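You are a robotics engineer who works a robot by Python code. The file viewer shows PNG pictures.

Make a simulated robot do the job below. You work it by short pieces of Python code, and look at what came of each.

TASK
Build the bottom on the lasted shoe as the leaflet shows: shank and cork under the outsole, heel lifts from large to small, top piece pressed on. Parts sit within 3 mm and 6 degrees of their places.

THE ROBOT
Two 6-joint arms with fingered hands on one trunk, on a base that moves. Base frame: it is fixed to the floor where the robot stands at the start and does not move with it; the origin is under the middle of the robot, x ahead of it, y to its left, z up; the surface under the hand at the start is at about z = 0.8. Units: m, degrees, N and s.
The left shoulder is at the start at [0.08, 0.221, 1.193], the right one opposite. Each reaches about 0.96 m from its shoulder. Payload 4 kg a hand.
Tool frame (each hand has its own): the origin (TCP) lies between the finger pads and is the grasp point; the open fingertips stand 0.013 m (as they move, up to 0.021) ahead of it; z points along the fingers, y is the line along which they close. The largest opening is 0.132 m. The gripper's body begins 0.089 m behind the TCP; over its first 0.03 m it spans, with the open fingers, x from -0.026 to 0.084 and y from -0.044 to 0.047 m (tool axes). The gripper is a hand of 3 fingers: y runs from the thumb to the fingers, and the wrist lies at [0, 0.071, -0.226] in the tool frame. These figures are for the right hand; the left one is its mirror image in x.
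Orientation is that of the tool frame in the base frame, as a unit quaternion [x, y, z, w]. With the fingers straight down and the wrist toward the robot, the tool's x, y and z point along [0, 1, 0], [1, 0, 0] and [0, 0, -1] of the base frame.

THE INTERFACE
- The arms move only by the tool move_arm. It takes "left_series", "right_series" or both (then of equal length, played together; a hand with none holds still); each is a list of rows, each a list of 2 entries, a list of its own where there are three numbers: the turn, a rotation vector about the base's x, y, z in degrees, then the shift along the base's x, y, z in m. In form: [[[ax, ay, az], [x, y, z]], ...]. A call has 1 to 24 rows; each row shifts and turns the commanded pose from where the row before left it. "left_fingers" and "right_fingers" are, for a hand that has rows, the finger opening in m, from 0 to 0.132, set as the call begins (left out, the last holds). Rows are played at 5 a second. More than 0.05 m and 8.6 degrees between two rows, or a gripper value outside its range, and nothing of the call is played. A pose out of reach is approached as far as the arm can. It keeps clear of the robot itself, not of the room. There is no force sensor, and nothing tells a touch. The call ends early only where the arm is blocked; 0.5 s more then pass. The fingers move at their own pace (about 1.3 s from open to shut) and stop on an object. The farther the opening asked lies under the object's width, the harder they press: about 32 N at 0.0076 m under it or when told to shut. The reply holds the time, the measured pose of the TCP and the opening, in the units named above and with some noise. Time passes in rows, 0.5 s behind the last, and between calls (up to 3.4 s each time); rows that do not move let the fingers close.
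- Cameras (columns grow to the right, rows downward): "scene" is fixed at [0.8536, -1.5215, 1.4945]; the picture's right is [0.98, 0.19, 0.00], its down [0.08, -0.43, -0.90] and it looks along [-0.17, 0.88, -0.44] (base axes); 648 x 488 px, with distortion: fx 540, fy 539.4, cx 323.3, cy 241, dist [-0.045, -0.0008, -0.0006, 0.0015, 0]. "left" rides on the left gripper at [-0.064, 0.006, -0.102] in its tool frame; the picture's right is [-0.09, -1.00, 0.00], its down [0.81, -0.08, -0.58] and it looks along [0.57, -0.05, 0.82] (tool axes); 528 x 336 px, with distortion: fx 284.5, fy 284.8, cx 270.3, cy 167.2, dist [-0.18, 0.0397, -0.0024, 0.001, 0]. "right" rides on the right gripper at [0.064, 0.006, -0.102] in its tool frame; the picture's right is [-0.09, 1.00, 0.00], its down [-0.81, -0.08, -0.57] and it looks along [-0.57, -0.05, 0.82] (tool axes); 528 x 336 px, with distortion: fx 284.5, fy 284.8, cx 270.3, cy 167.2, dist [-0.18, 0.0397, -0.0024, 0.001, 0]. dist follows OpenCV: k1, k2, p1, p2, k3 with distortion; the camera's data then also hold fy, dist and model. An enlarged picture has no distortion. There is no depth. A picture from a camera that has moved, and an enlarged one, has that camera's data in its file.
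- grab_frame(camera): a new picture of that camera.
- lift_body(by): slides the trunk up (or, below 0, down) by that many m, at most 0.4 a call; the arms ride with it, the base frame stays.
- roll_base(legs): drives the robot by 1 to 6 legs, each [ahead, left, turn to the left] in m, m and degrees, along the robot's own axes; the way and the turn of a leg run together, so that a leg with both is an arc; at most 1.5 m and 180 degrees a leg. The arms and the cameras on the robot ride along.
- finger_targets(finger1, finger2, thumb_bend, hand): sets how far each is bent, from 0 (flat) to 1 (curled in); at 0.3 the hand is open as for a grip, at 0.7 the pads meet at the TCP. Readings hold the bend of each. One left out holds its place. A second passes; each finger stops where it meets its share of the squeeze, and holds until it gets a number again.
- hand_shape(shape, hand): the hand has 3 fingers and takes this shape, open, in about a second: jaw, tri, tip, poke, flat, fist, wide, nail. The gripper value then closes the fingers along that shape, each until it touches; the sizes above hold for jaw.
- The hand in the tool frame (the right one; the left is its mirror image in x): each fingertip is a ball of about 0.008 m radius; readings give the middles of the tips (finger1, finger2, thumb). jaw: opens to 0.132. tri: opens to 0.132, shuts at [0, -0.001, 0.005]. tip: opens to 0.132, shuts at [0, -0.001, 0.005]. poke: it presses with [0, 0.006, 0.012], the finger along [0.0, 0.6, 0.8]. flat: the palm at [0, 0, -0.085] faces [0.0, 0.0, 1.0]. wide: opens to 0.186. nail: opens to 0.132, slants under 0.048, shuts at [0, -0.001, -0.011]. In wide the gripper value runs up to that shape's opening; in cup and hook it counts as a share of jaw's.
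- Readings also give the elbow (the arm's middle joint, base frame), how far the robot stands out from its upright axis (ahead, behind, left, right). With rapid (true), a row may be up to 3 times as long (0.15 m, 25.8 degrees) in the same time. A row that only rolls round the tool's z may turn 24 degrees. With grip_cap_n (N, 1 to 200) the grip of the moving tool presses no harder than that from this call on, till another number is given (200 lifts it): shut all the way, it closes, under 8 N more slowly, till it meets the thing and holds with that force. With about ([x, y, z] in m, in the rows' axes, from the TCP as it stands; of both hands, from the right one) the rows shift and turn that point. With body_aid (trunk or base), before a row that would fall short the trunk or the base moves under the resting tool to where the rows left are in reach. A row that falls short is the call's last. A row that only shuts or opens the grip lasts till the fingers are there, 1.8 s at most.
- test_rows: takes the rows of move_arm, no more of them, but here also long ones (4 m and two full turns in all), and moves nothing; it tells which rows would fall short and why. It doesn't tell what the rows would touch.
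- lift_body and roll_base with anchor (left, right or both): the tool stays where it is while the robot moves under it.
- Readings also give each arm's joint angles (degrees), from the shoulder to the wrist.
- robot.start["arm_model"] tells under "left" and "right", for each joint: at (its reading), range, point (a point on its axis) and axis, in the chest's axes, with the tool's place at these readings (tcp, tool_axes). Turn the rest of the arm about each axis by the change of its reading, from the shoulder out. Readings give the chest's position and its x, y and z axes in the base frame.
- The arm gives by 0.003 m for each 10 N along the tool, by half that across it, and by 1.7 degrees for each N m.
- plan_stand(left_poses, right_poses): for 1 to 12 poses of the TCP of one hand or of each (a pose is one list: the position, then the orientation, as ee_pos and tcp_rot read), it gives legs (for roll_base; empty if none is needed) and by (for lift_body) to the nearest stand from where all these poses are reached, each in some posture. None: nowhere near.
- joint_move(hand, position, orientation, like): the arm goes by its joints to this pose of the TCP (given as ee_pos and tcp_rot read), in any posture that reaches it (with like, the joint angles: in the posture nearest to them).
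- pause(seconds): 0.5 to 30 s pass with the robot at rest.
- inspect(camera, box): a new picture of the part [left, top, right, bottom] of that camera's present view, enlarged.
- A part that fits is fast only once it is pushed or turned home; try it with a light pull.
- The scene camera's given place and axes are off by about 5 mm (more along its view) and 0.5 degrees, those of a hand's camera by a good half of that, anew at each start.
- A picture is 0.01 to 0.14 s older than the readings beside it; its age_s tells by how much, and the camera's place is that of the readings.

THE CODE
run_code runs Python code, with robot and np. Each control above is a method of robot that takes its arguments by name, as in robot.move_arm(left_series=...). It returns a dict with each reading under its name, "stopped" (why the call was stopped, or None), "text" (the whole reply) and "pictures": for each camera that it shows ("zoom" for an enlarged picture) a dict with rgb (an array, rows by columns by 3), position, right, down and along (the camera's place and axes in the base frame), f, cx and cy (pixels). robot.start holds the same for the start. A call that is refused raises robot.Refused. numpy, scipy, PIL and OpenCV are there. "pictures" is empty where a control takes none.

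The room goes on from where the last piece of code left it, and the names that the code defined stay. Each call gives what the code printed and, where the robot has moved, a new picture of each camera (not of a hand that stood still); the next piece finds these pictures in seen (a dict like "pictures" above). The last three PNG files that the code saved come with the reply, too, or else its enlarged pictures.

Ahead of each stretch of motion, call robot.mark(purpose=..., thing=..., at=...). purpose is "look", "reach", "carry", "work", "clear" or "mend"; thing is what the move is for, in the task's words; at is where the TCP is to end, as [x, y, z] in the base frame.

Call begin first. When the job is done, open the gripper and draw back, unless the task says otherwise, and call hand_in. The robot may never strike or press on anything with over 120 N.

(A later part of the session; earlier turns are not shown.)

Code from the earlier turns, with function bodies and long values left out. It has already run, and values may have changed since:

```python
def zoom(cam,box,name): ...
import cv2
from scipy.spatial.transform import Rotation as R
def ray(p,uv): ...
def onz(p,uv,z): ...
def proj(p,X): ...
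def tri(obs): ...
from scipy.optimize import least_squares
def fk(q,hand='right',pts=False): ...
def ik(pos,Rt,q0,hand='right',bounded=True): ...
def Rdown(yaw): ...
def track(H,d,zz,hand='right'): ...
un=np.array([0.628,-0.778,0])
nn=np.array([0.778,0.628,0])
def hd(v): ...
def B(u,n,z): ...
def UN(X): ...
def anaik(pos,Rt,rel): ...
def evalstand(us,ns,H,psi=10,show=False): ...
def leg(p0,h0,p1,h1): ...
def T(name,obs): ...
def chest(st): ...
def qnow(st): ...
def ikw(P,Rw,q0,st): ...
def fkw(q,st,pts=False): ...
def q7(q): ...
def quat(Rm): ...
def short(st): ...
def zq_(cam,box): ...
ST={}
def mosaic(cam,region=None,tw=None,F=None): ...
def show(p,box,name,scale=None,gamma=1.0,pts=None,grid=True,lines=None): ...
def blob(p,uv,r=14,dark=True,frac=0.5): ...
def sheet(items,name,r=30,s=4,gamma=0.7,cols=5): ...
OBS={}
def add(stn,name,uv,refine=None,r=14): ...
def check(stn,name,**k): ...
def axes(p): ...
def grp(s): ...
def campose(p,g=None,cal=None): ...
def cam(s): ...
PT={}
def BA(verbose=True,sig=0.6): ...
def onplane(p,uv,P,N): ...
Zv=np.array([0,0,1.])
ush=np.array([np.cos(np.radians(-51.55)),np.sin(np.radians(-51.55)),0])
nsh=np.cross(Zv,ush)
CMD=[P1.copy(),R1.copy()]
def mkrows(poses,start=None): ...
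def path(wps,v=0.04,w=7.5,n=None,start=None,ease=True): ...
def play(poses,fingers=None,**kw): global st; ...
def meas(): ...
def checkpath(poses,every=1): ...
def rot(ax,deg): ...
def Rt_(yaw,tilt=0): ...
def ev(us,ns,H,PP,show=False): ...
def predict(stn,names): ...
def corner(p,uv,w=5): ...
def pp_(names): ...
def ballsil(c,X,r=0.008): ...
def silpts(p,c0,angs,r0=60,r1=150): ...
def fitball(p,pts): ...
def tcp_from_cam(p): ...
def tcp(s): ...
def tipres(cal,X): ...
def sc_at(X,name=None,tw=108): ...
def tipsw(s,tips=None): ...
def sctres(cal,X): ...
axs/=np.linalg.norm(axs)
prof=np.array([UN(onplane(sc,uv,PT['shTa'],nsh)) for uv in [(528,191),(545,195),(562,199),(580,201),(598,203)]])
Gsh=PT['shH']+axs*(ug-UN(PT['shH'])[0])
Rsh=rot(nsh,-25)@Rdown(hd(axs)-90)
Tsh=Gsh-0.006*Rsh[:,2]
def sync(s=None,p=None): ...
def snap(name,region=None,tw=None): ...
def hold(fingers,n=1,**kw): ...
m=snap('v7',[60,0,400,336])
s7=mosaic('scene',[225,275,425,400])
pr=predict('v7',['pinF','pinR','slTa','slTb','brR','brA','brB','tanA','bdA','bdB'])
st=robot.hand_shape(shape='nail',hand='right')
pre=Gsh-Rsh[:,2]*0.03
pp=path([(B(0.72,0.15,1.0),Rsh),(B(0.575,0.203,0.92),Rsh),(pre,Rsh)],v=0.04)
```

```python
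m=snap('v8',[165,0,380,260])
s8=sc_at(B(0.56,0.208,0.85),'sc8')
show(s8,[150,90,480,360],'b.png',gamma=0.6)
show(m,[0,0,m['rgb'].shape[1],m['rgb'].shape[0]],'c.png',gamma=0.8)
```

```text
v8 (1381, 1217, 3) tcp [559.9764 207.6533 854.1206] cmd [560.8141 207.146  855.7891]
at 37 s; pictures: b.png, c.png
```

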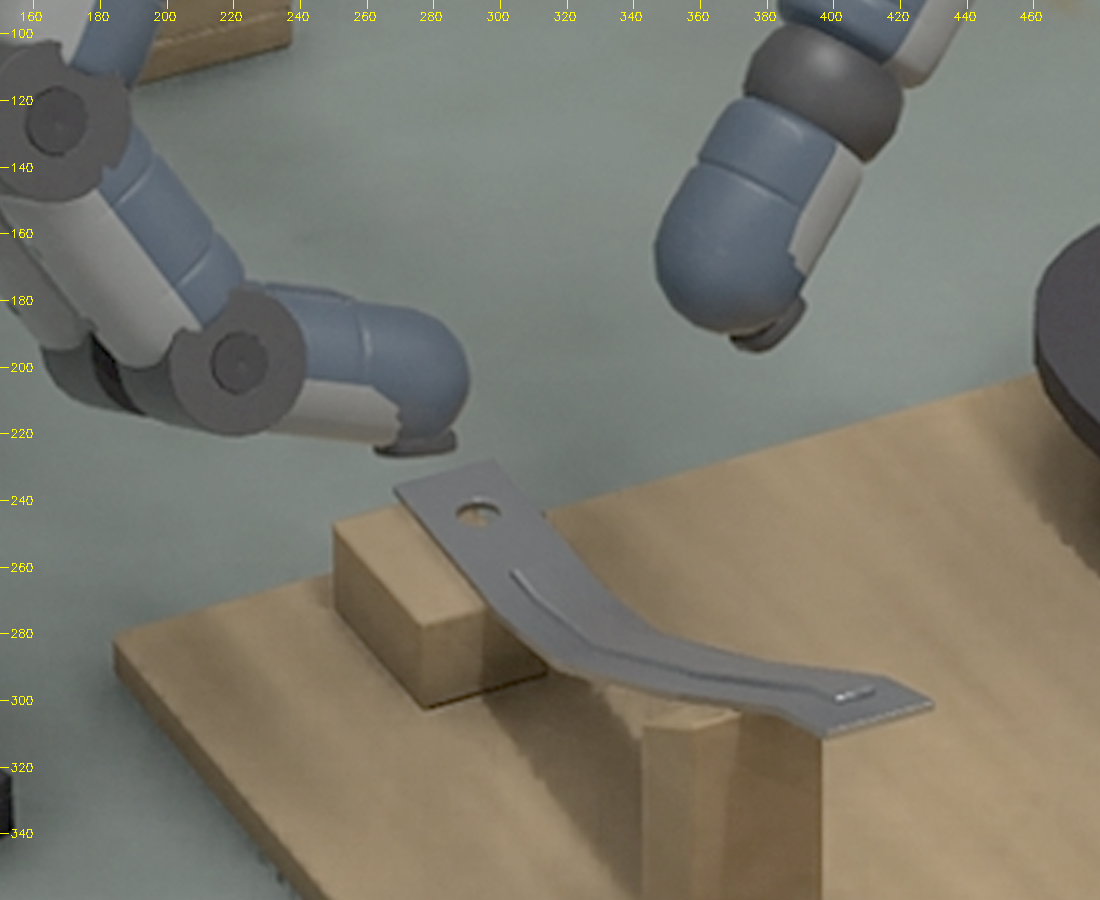

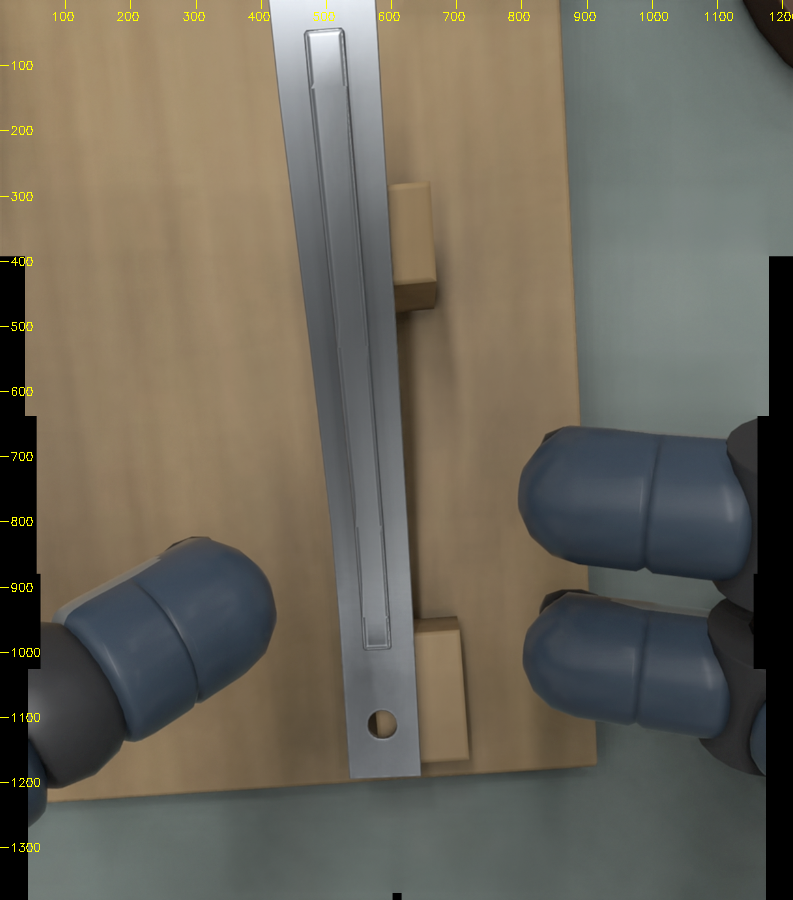

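```python
add('v8','bdC',(914,1172.5))
for n,uv in dict(s2H=(586,1110),s2Ha=(536.5,1192.5),s2Hb=(644.5,1189.5)).items(): add('v8',n,uv)
for n,uv in dict(s2H=(293.5,243.3),s2Ha=(298.3,227.3),s2Hb=(267.5,236.2),s2Ta=(430.5,300.8),s2Tb=(397,310.3),bdC=(183.5,281)).items(): add('sc8',n,uv)
sheet([(n,ST[s],o[s]) for s in('v8','sc8') for n,o in OBS.items() if s in o],'a.png',r=30,s=4,cols=5)
sd=BA(False);pp_(['s2H','s2Ha','s2Hb'])
s8=cam('sc8')
for n in('s2Ta','s2Tb'): print(n,UN(onz(s8,OBS[n]['sc8'],0.8548))*1000)
P,Q=tcp('v8')
def intool(c,uv,x,P,Q): return Q.T@(onplane(c,uv,P+Q[:,0]*x,Q[:,0])-P)*1000
print('view dir in tool',Q.T@ray(s8,(300,200))[1])
show(s8,[235,165,305,240],'b.png',gamma=0.55,scale=12,lines=[ballsil(s8,P+Q@np.array(t),0.0078) for t in st['right_fingertips'][:1]])
show(s8,[335,130,410,205],'c.png',gamma=0.55,scale=12,lines=[ballsil(s8,P+Q@np.array(t),0.009) for t in st['right_fingertips'][2:]])
```

```text
s2H [524.  214.1 819.7] [0.3 0.4 0.7]
s2Ha [514.4 220.8 819.6] [0.4 0.5 0.7]
s2Hb [513.5 208.3 818.7] [0.4 0.4 0.7]
s2Ta [629.1053 216.8536 854.8   ]
s2Tb [628.7917 203.5647 854.8   ]
view dir in tool [-0.9164 -0.3668  0.1605]
at 37 s; pictures: a.png, b.png, c.png
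```

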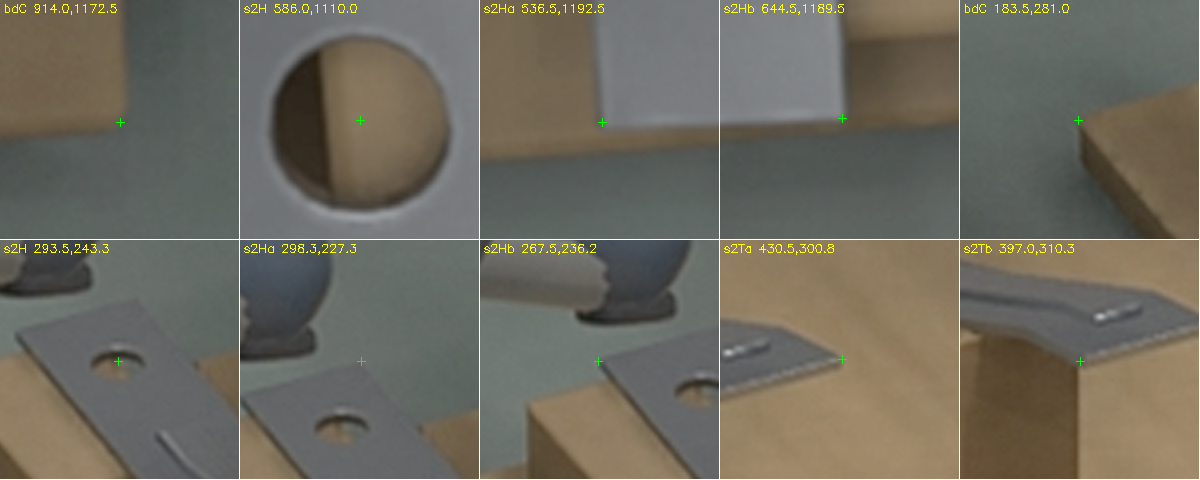

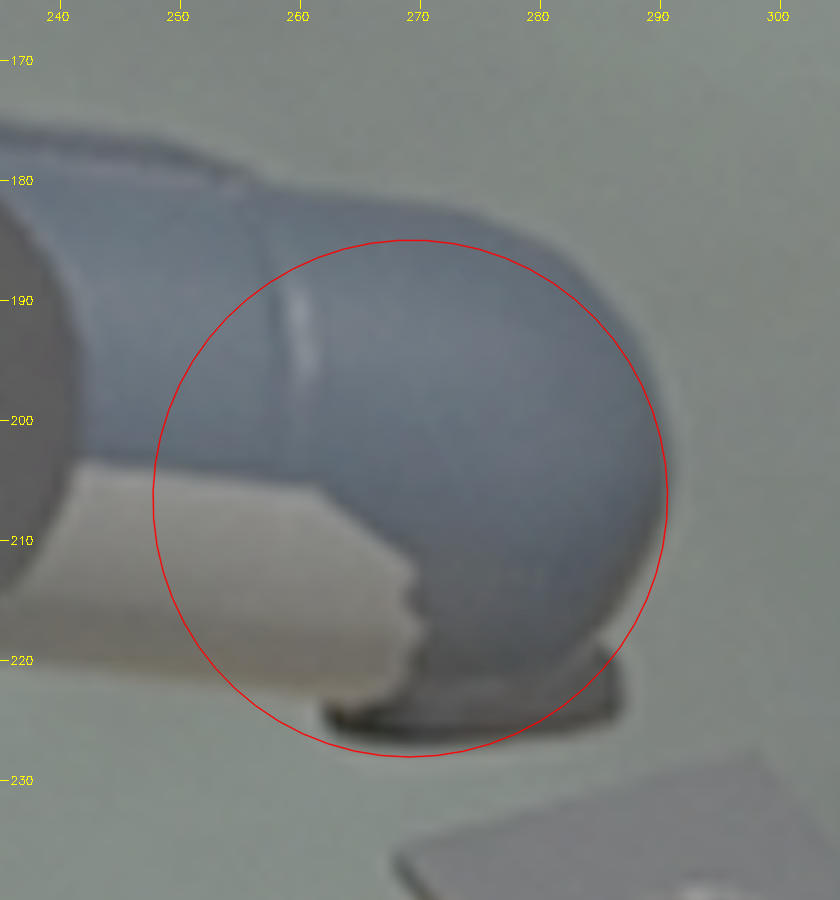

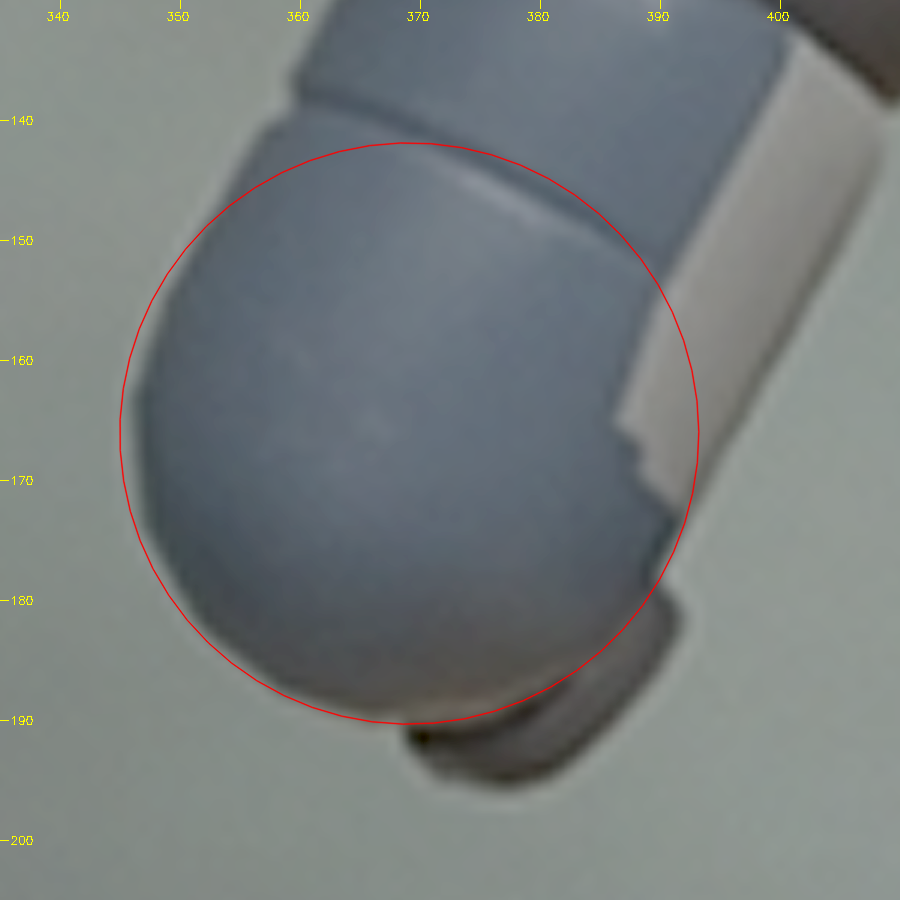

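```python
ug=0.572;zg=np.interp(ug,prof[:,0],prof[:,2])-0.0006
G2=B(ug,0.2073,zg);G2=PT['shH']+axs*(ug-UN(PT['shH'])[0]);G2[2]=zg
sync('v8')
T1=G2+0.0125*Rsh[:,2]+0.002*nn
play(path([(T1,Rsh)],v=0.015))
play(path([(T1-0.002*nn,Rsh)],n=3),fingers=0.015)
m=snap('v9',[195,0,365,285])
s9=sc_at(B(0.56,0.208,0.85),'sc9')
show(s9,[180,160,480,380],'b.png',gamma=0.6)
show(m,[0,0,m['rgb'].shape[1],m['rgb'].shape[0]],'c.png',gamma=0.8)
```

```text
t 37.9 stopped None UN [0.5776 0.2078 0.8163] rot [ 0.2607 -0.3318 -0.9066] yaw 218.47 grip 0.0302 q [ 24.5  -2.3  93.1 -11.9 -45.9 160.7] H 1.4318
   tips [[0.0117, 0.023, -0.01], [-0.0119, 0.022, -0.0116], [0.0005, -0.0237, -0.0128]] [0.66, 0.66, 0.48] | 
   meas-cmd mm(u,n,z) [ 0.36 -1.21 -0.28] deg [-0.14  0.04  0.02]
t 39.6 stopped None UN [0.5779 0.2071 0.8172] rot [ 0.2607 -0.3318 -0.9066] yaw 218.47 grip 0.0149 q [ 24.6  -2.6  93.2 -11.8 -45.8 160.5] H 1.4318
   tips [[0.0113, 0.0157, -0.0095], [-0.0113, 0.0155, -0.011], [-0.0002, -0.0162, -0.0121]] [0.71, 0.71, 0.51] | 
   meas-cmd mm(u,n,z) [0.65 0.04 0.62] deg [-0.14  0.04  0.02]
v9 (1508, 957, 3) tcp [577.8439 206.3988 815.2146] cmd [577.2721 207.0151 816.5757]
at 40 s; pictures: scene, right, b.png, c.png
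```

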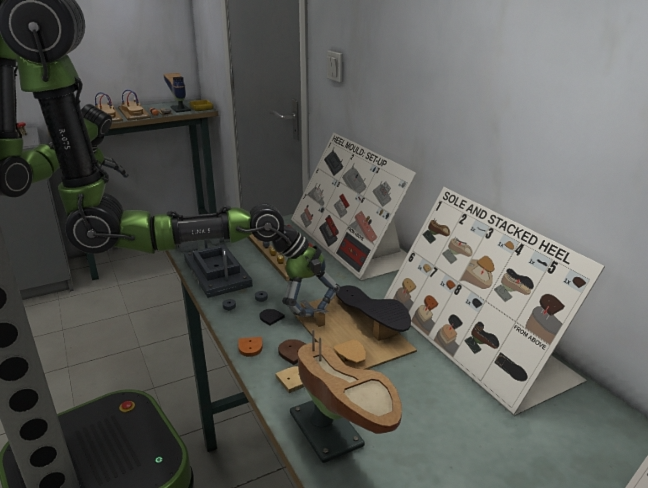

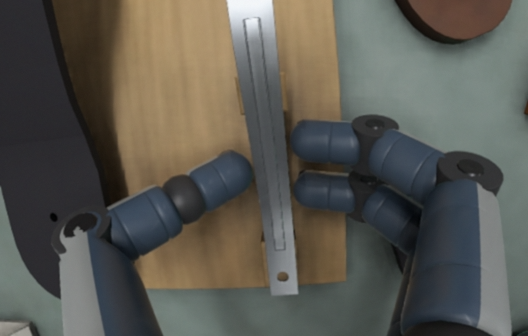

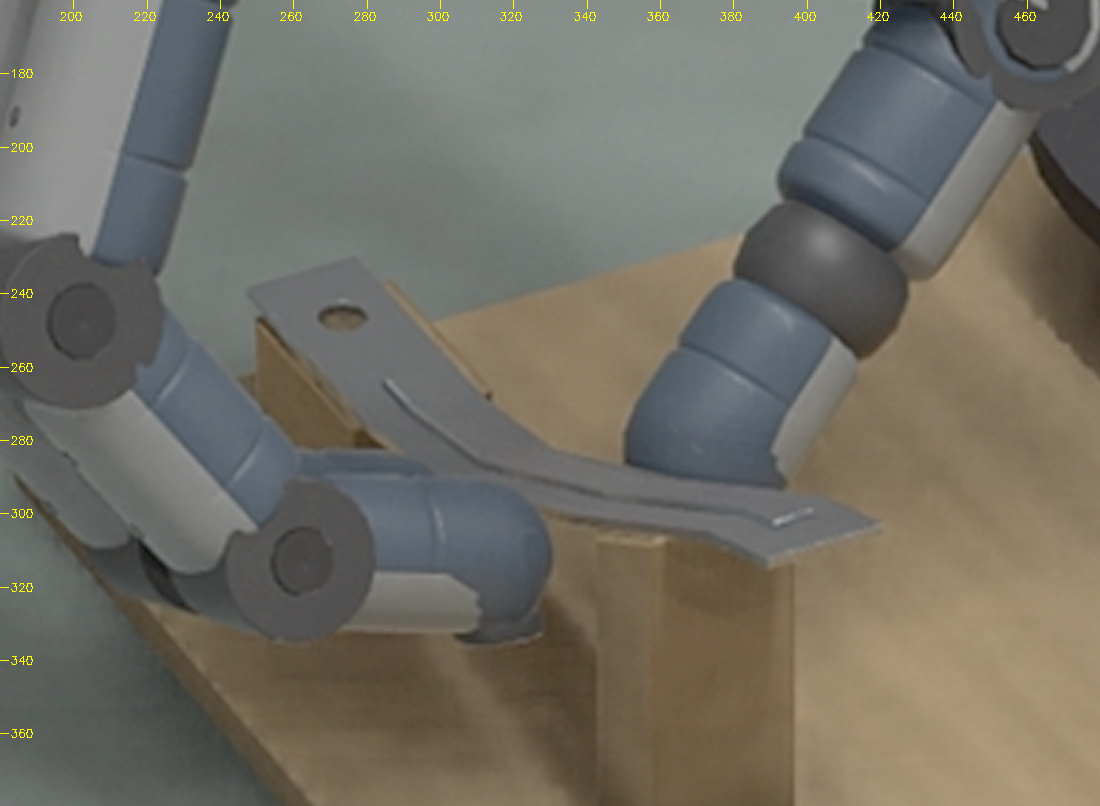

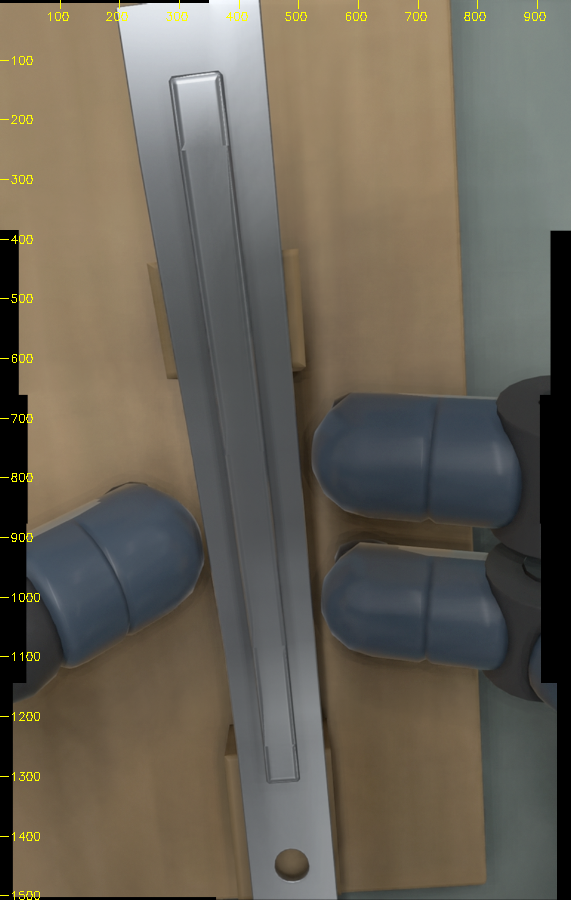

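```python
P,Q=tcp_from_cam(ST['v9']);print('plate in tool',Q.T@(G2-P)*1000)
dz=-0.0037-(Q.T@(G2-P))[2];print(dz)
play(path([(CMD[0]-Rsh[:,2]*dz+0.0003*nn,Rsh)],n=2))
def now():
    p=robot.grab_frame(camera='right')['pictures']['right'];return tcp_from_cam(p)
P,Q=now();print('plate in tool',Q.T@(G2-P)*1000)
if abs((Q.T@(G2-P))[2]+0.0037)<0.0007:
    hold(0.0,grip_cap_n=5)
m=snap('v10',[195,0,365,285])
s9=sc_at(B(0.56,0.208,0.85),'sc10')
show(s9,[220,200,440,360],'b.png',gamma=0.6)
show(m,[0,0,m['rgb'].shape[1],m['rgb'].shape[0]],'c.png',gamma=0.8)
```

```text
plate in tool [  0.0352  -0.5804 -13.9787]
0.010278701533160604
t 40.4 stopped None UN [0.5739 0.2058 0.8262] rot [ 0.2607 -0.3318 -0.9066] yaw 218.47 grip 0.015 q [ 24.   -2.9  95.2 -12.1 -47.5 160.8] H 1.4318
   tips [[0.0113, 0.0157, -0.0095], [-0.0113, 0.0155, -0.011], [-0.0002, -0.0162, -0.0121]] [0.71, 0.71, 0.51] | 
   meas-cmd mm(u,n,z) [ 0.93 -1.51  0.31] deg [-0.14  0.04  0.02]
plate in tool [-1.5171 -1.9693 -2.7759]
v10 (1508, 957, 3) tcp [574.5192 205.0671 826.0271] cmd [572.929  207.3499 825.8914]
at 40 s; pictures: scene, right, b.png, c.png
```

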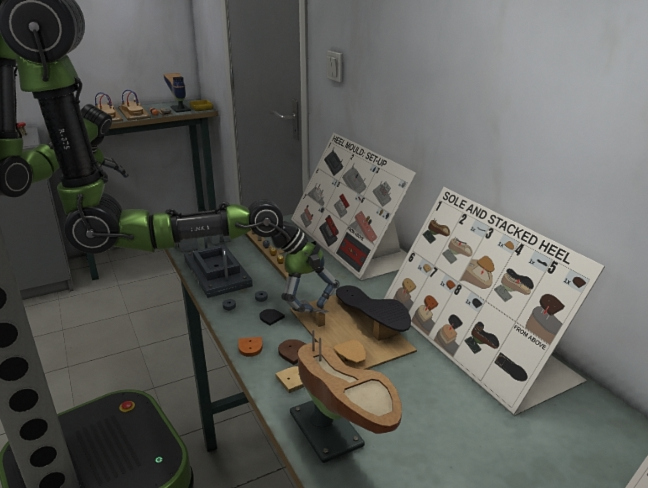

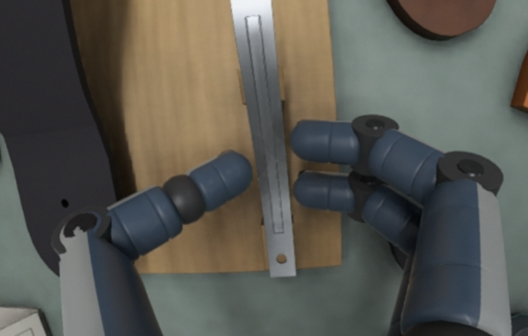

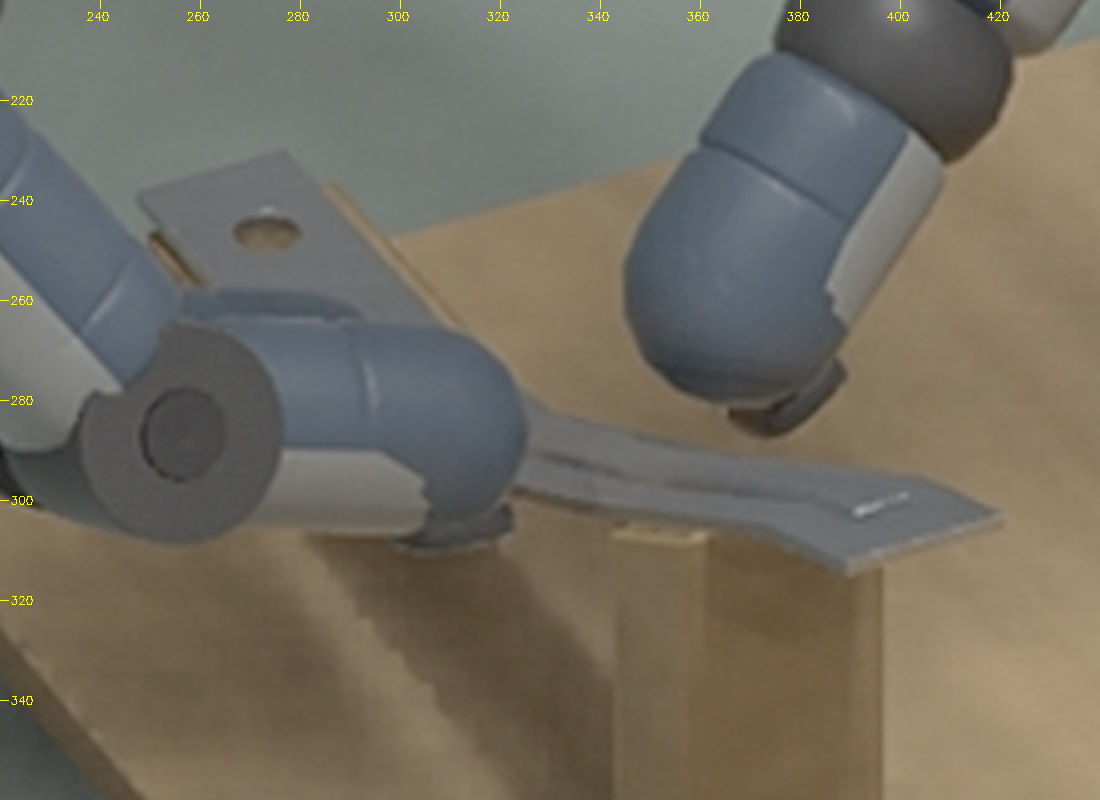

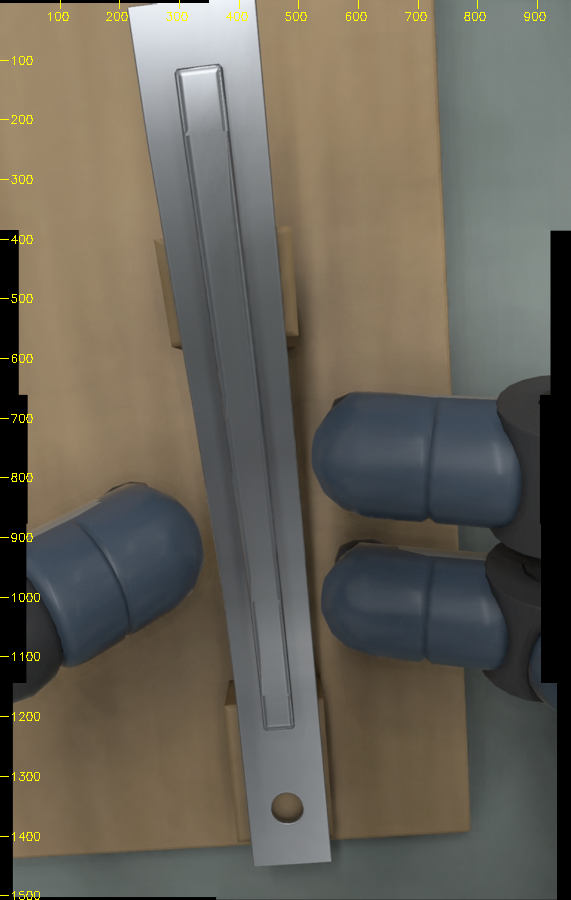

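```python
def silfit(p,c0,angs,r0,r1,ch=None):
    img=p['rgb'].astype(np.float32);g=cv2.GaussianBlur(img[...,2]-img[...,0],(0,0),0.7);out=[]
    for a in np.radians(angs):
        rs=np.arange(r0,r1,0.2);xy=np.array(c0)+rs[:,None]*[np.cos(a),np.sin(a)]
        v=cv2.remap(g,xy[:,0].astype(np.float32)[None],xy[:,1].astype(np.float32)[None],cv2.INTER_LINEAR)[0]
        out.append(xy[np.argmin(np.gradient(v))])
    return np.array(out)
s10=cam('sc10');s=silfit(s10,(369,255.5),np.arange(100,205,5),18,30)
f=least_squares(lambda c:np.linalg.norm(s-c,axis=1)-23.8,[369,255.5]);print(f.x,f.fun.std())
for xx in(-0.001,0,0.001):
    X=onplane(s10,f.x,G2+Rsh[:,0]*xx,Rsh[:,0]);print('thumb centre rel. plate (tool axes)',Rsh.T@(X-G2)*1000)
for nm,uv,xx in [('thumb nail tip top',(366,281.5),0.003),('thumb nail bottom',(374,287),0.003),('finger nail top',(322,301),0.009),('finger nail bottom',(321,308.5),0.015),('finger centre',(304.7,285.7),0.012)]:
    print(nm,Rsh.T@(onplane(s10,uv,G2+Rsh[:,0]*xx,Rsh[:,0])-G2)*1000)
print('plate far edge',[ (Rsh.T@(onplane(s10,uv,G2+nsh*0.0060,nsh)-G2)*1000).round(1) for uv in [(330,282.3),(345,286),(362,290.3)]])
print(UN(tcp_from_cam(seen['right'])[0])*1000)
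```

```text
[368.1235 257.7232] 0.258318116058947
thumb centre rel. plate (tool axes) [ -1.     -16.8439  -8.5979]
thumb centre rel. plate (tool axes) [  0.     -16.4257  -8.7964]
thumb centre rel. plate (tool axes) [  1.     -16.0074  -8.9949]
thumb nail tip top [  3.     -12.433   -0.9999]
thumb nail bottom [  3.     -15.1519   1.833 ]
finger nail top [9.     8.7518 0.1874]
finger nail bottom [15.     12.1164  1.503 ]
finger centre [12.     15.4123 -7.6733]
plate far edge [array([-16.3,  -6. ,  -0.6]), array([-2.4, -6. , -0.5]), array([13. , -6. , -0.3])]
[574.5192 205.0671 826.0271]
at 40 s; pictures: none, as the robot has not moved
```

```python
play([(CMD[0]+Rsh[:,2]*0.0012,Rsh)])
hold(0.0,grip_cap_n=5)
m=snap('v11',[195,0,365,285])
s9=sc_at(B(0.56,0.208,0.85),'sc11')
show(s9,[220,200,440,360],'b.png',gamma=0.6)
show(m,[0,0,m['rgb'].shape[1],m['rgb'].shape[0]],'c.png',gamma=0.8)
```

```text
t 41.1 stopped None UN [0.5738 0.2066 0.8246] rot [ 0.2607 -0.3318 -0.9066] yaw 218.47 grip 0.015 q [ 24.   -2.9  95.  -12.  -47.4 160.8] H 1.4318
   tips [[0.0113, 0.0157, -0.0095], [-0.0113, 0.0155, -0.011], [-0.0002, -0.0162, -0.0121]] [0.71, 0.71, 0.51] | 
   meas-cmd mm(u,n,z) [ 0.41 -0.72 -0.2 ] deg [-0.14  0.04  0.02]
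t 42.2 stopped None UN [0.5735 0.2064 0.8243] rot [ 0.2616 -0.3297 -0.9071] yaw 218.54 grip 0.0047 q [ 24.   -2.9  95.  -12.  -47.4 160.9] H 1.4318
   tips [[0.0122, 0.0101, -0.0115], [-0.0114, 0.0102, -0.0118], [0.0005, -0.0113, -0.0134]] [0.74, 0.74, 0.56] | 
   meas-cmd mm(u,n,z) [ 0.08 -0.97 -0.5 ] deg [-0.05  0.11  0.09]
v11 (1508, 957, 3) tcp [573.7399 206.4475 824.6283] cmd [573.436  207.3459 824.8038]
at 42 s; pictures: scene, right, b.png, c.png
```

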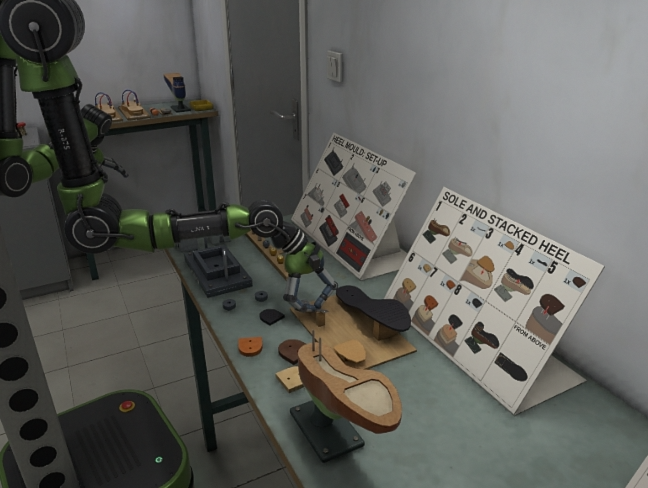

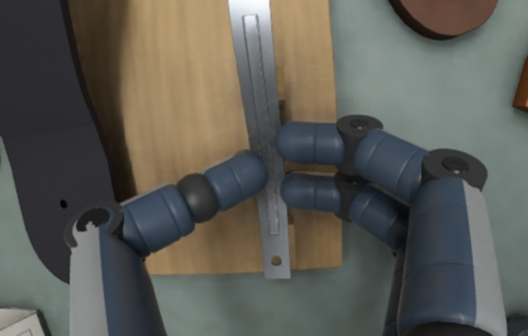

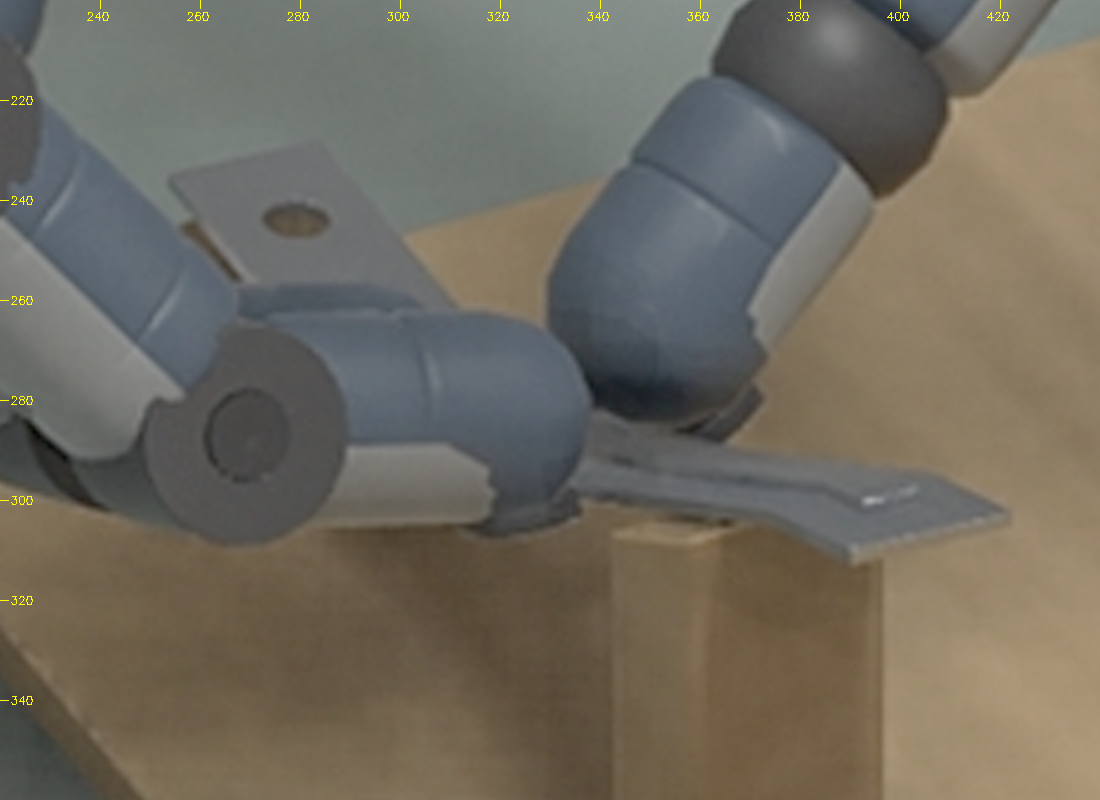

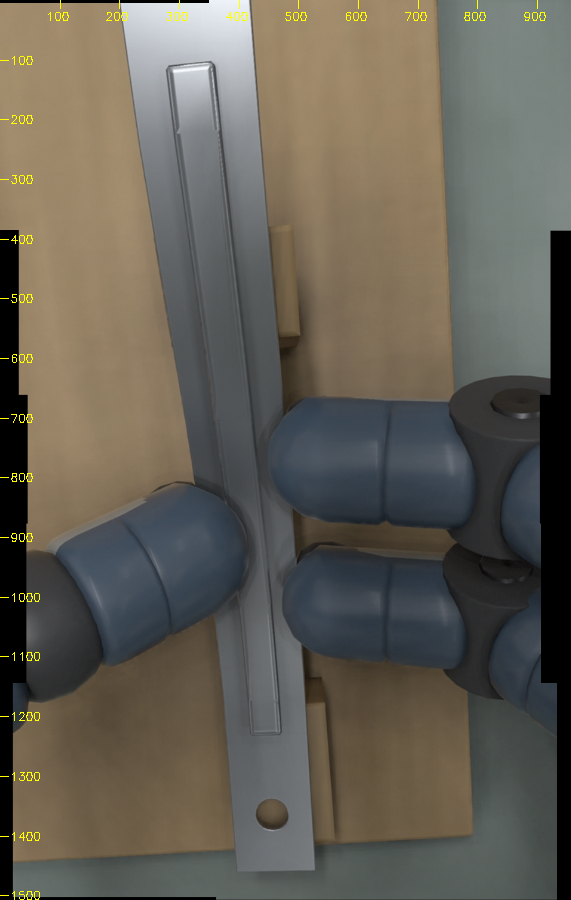

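```python
P0=CMD[0].copy();Q0=CMD[1].copy()
robot.mark(purpose='carry',thing='shank',at=(P0+B(0.852,0.0754,0.117)-B(0.524,0.2085,0)).tolist())
play([(P0+[0,0,z],Q0) for z in (0.005,0.013,0.021,0.029)])
m=snap('v12',[195,0,365,300])
s12=sc_at(B(0.56,0.208,0.85),'sc12')
show(s12,[220,130,440,330],'b.png',gamma=0.6)
show(m,[0,0,m['rgb'].shape[1],m['rgb'].shape[0]],'c.png',gamma=0.8)
```

```text
t 43.5 stopped None UN [0.5747 0.2055 0.8534] rot [ 0.2616 -0.3297 -0.9071] yaw 218.54 grip 0.0033 q [ 24.1  -3.1 100.  -11.2 -52.1 159.5] H 1.4318
   tips [[0.0113, 0.0093, -0.0111], [-0.0119, 0.0087, -0.0111], [0.0005, -0.0094, -0.0128]] [0.74, 0.74, 0.57] | 
   meas-cmd mm(u,n,z) [ 1.31 -1.84 -0.4 ] deg [-0.05  0.11  0.09]
v12 (1593, 957, 3) tcp [573.5578 206.2932 853.8308] cmd [573.436  207.3459 853.8038]
at 43 s; pictures: scene, right, b.png, c.png
```

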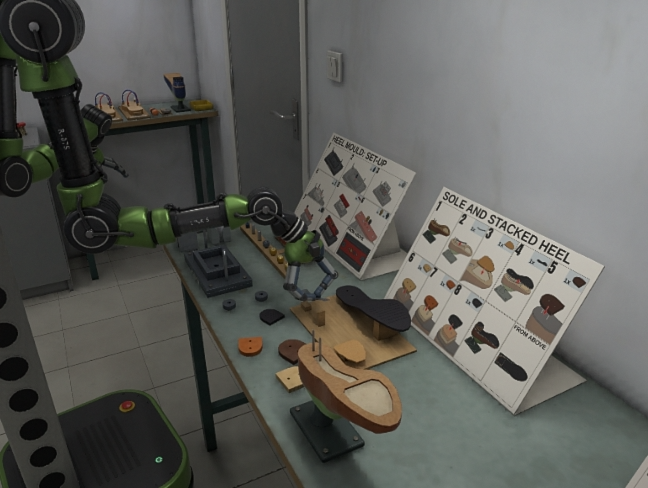

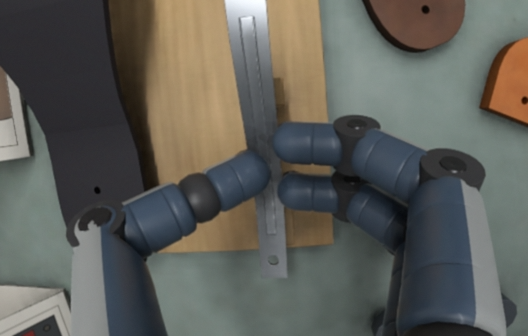

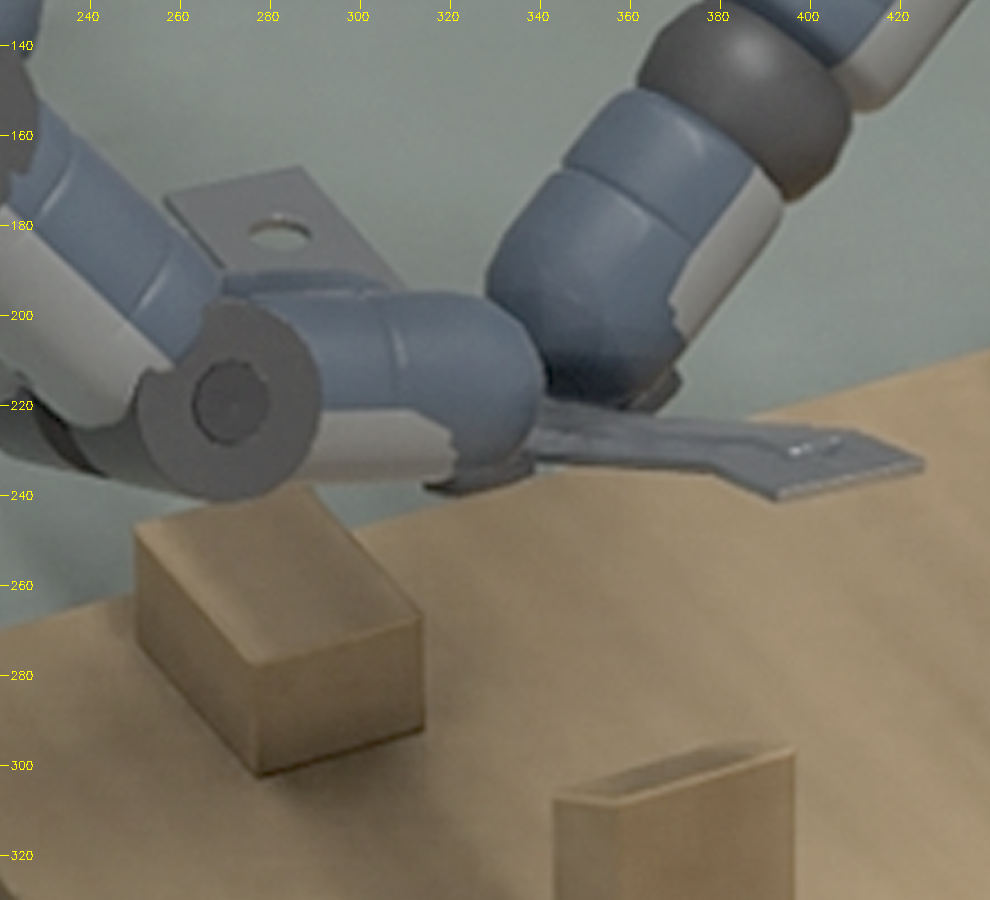

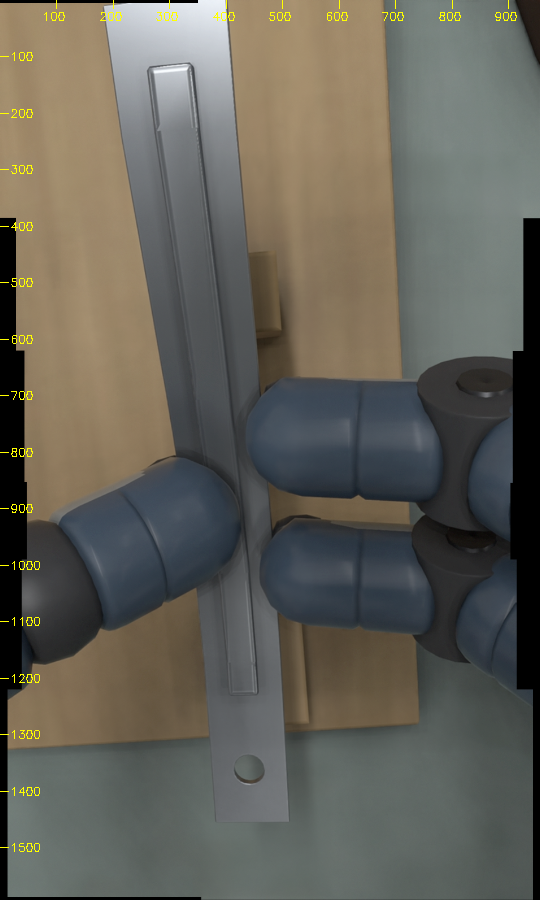

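```python
SHM=dict(H=(0,0,0),Ha=(-0.0103,0.0065,0),Hb=(-0.0103,-0.0065,0),Ta=(0.1052,0.0065,0.0351),Tb=(0.1052,-0.0065,0.0351))
o12=dict(H=(441,1361),Ha=(380.5,1455),Hb=(511.5,1453),Ta=(184,11))
os12=dict(H=(282,181.3),Ha=(286.7,166.7),Hb=(256,174),Ta=(425.3,232.3),Tb=(392.7,239.7))
sheet([(n,ST['v12'],uv) for n,uv in o12.items()]+[(n,ST['sc12'],uv) for n,uv in os12.items()],'a.png',r=34,s=3.5,cols=5)
```

```text
at 43 s; pictures: a.png
```

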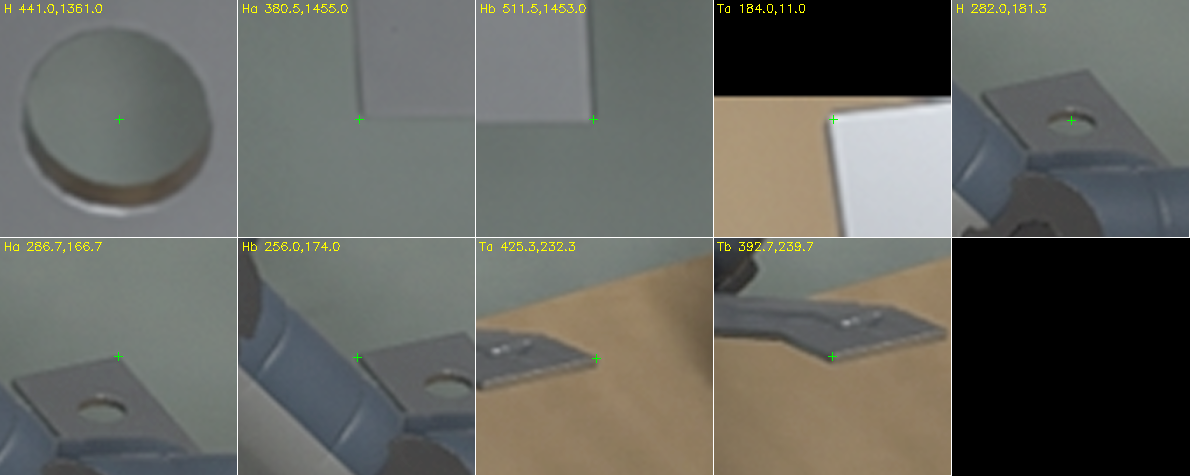

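```python
o12=dict(H=(440.5,1361.3),Ha=(380.7,1455.7),Hb=(512.3,1453.7),Ta=(182.5,9.5))
FSH=np.c_[ush,nsh,Zv]   # shoe frame axes
def fitpart(model,hs,oh,ss=None,os_=None,lm=None,X0=None,R0_=None,prior=None,verbose=True,sigs=0.7):
    p=ST[hs];Pn,Qn=tcp_from_cam(p);pos0,Rc0=campose(p,None)
    sc_=cam(ss) if ss else None
    R0_=FSH if R0_ is None else R0_
    def un_(x):
        E=R.from_rotvec(x[9:12]).as_matrix()
        return X0+x[:3],R0_@R.from_rotvec(x[3:6]).as_matrix(),Pn+x[6:9],E@Qn,Pn+x[6:9]+E@(pos0-Pn),E@Rc0
    def pr_(W,pos,Rc,pp):
        c=(W-pos)@Rc;return pp['f']*c[:2]/c[2]+[pp['cx'],pp['cy']],c[2]
    def f(x,det=False):
        X,Rm,P,Q,pos,Rc=un_(x);r=[];D={}
        for n,uv in oh.items():
            q,d=pr_(X+Rm@np.array(model[n]),pos,Rc,p);D['h'+n]=q-uv;r.append((q-uv)/np.hypot(0.6,0.0001*p['f']/d))
        for n,uv in (lm or {}).items():
            q,d=pr_(PT[n],pos,Rc,p);D['l'+n]=q-uv;r.append((q-uv)/np.hypot(0.6,0.0001*p['f']/d))
        for n,uv in (os_ or {}).items():
            q=proj(sc_,X+Rm@np.array(model[n]))[0];D['s'+n]=q-uv;r.append((q-uv)/sigs)
        r.append(x[6:9]/0.0007);r.append(x[9:12]/np.radians(0.1));r.append(x[3:6]/np.radians(prior if prior is not None else 20))
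        return D if det else np.concatenate(r)
    s=least_squares(f,np.zeros(12),x_scale=1e-3);X,Rm,P,Q,pos,Rc=un_(s.x)
    sdv=np.sqrt(np.diag(np.linalg.inv(s.jac.T@s.jac)))
    if verbose:
        print('part',(UN(X)*1000).round(2),'+-',(sdv[:3]*1000).round(2),'rot(roll u,pitch n,yaw)',np.degrees(R.from_matrix(FSH.T@Rm).as_rotvec()).round(2),'+-',np.degrees(sdv[3:6]).round(2))
        print('tcp',(UN(P)*1000).round(2),'corr',(s.x[6:9]*1000).round(2),np.degrees(s.x[9:]).round(2),'res',{k:v.round(1).tolist() for k,v in f(s.x,True).items()})
    return dict(X=X,R=Rm,P=P,Q=Q,Xt=Q.T@(X-P),Rt=Q.T@Rm,cam=dict(p,position=pos,right=Rc[:,0],down=Rc[:,1],along=Rc[:,2]))
fs=fitpart(SHM,'v12',o12,'sc12',os12,X0=B(0.524,0.209,0.85))
def toolfor(fit,X,Rm):
    Q=Rm@fit['Rt'].T;return X-Q@fit['Xt'],Q
Ph,Qh=toolfor(fs,PT['pinF']+[0,0,0.009],FSH)
print(UN(Ph),Qh[:,2]@np.c_[un,nn,Zv],hd(Qh[:,1]))
```

```text
part [522.53 210.67 847.44] +- [0.19 0.59 0.39] rot(roll u,pitch n,yaw) [-2.14 -0.47 -1.15] +- [0.65 0.12 0.22]
tcp [574.25 206.51 852.99] corr [ 0.61 -0.4  -0.84] [-0.    0.01  0.01] res {'hH': [-0.4, -2.7], 'hHa': [-0.4, 1.0], 'hHb': [0.8, 1.1], 'hTa': [-0.0, 0.5], 'sH': [0.4, 1.0], 'sHa': [-0.1, -0.3], 'sHb': [-0.3, -0.8], 'sTa': [0.2, -0.3], 'sTb': [-0.4, 0.1]}
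[0.9041 0.0721 0.9951] [ 0.4127  0.0373 -0.9101] -140.28239840685345
at 43 s; pictures: none, as the robot has not moved
```

```python
SHM.update(Ha=(-0.0100,0.0065,0),Hb=(-0.0100,-0.0065,0))
fs=fitpart(SHM,'v12',o12,'sc12',os12,X0=B(0.524,0.209,0.85),verbose=False)
Ph,Qh=toolfor(fs,PT['pinF']+[0,0,0.007],FSH)
CMD[0],CMD[1]=fs['P'],fs['Q']
P0=CMD[0].copy();D=Ph-P0;dz=D[2];D[2]=0
pp=path([(P0+D*0.08+[0,0,0.06],CMD[1]),(P0+D*0.45+[0,0,dz+0.012],Qh),(P0+D*0.85+[0,0,dz+0.018],Qh),(Ph,Qh)],v=0.032)
play(pp)
m=snap('v13',[195,0,365,336])
s13=sc_at(B(0.89,0.075,0.985),'sc13')
show(s13,[100,100,560,420],'b.png',gamma=0.6)
show(m,[0,0,m['rgb'].shape[1],m['rgb'].shape[0]],'c.png',gamma=0.8)
```

```text
t 47.0 stopped None UN [0.9044 0.0716 0.9934] rot [ 0.2938 -0.3056 -0.9057] yaw 219.72 grip 0.0 q [ 73.3  17.1  98.2  28.8 -76.4 109.3] H 1.4325
   tips [[0.0116, 0.0042, -0.0111], [-0.0118, 0.0052, -0.0118], [0.0003, -0.0052, -0.0133]] [0.76, 0.76, 0.61] | 
   meas-cmd mm(u,n,z) [ 0.32 -0.47  0.41] deg [-0.03 -0.5  -0.01]
v13 (1809, 985, 3) tcp [904.5785  70.6971 993.019 ] cmd [904.1128  72.0787 992.9926]
at 47 s; pictures: scene, right, b.png, c.png
```

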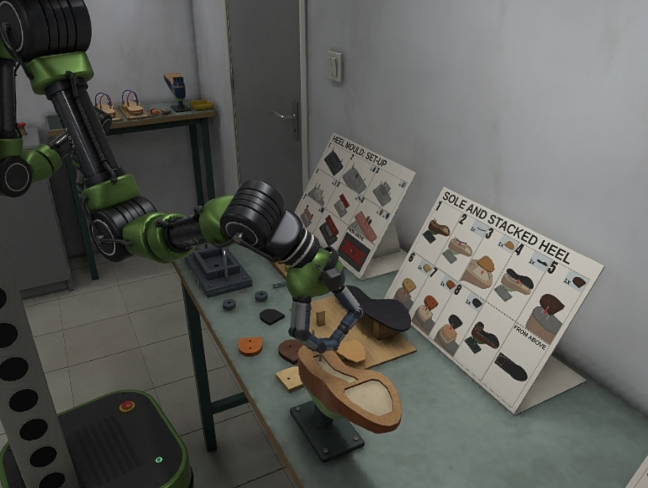

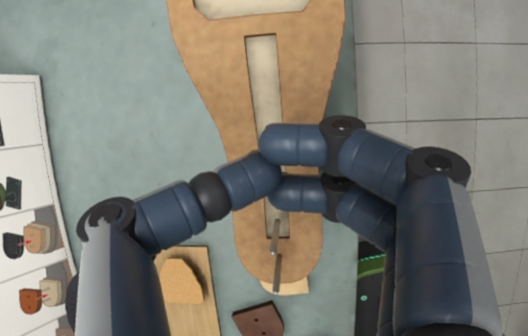

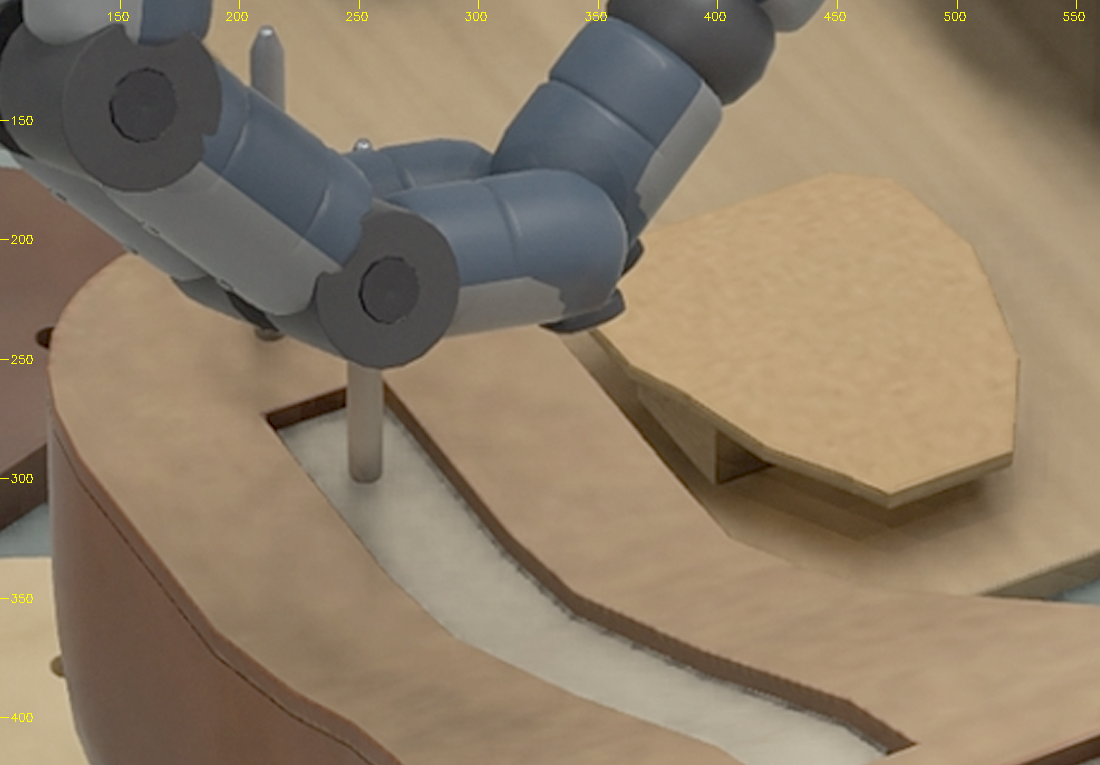

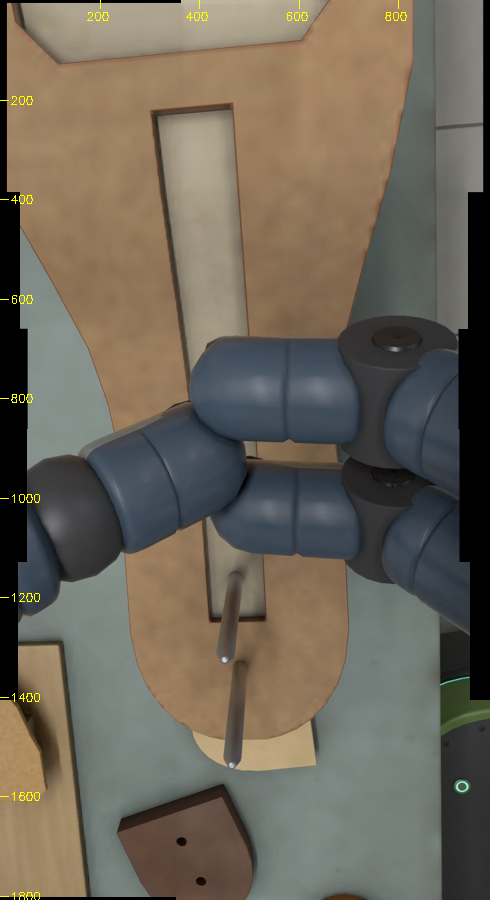

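```python
s=mosaic('scene',[215,265,430,410]);ST['sc13b']=s
show(s,[0,0,s['rgb'].shape[1],s['rgb'].shape[0]],'b.png',gamma=0.7)
m=mosaic('right',[60,200,440,336])
show(m,[0,0,m['rgb'].shape[1],m['rgb'].shape[0]],'c.png',gamma=0.8)
```

```text
at 47 s; pictures: b.png, c.png
```

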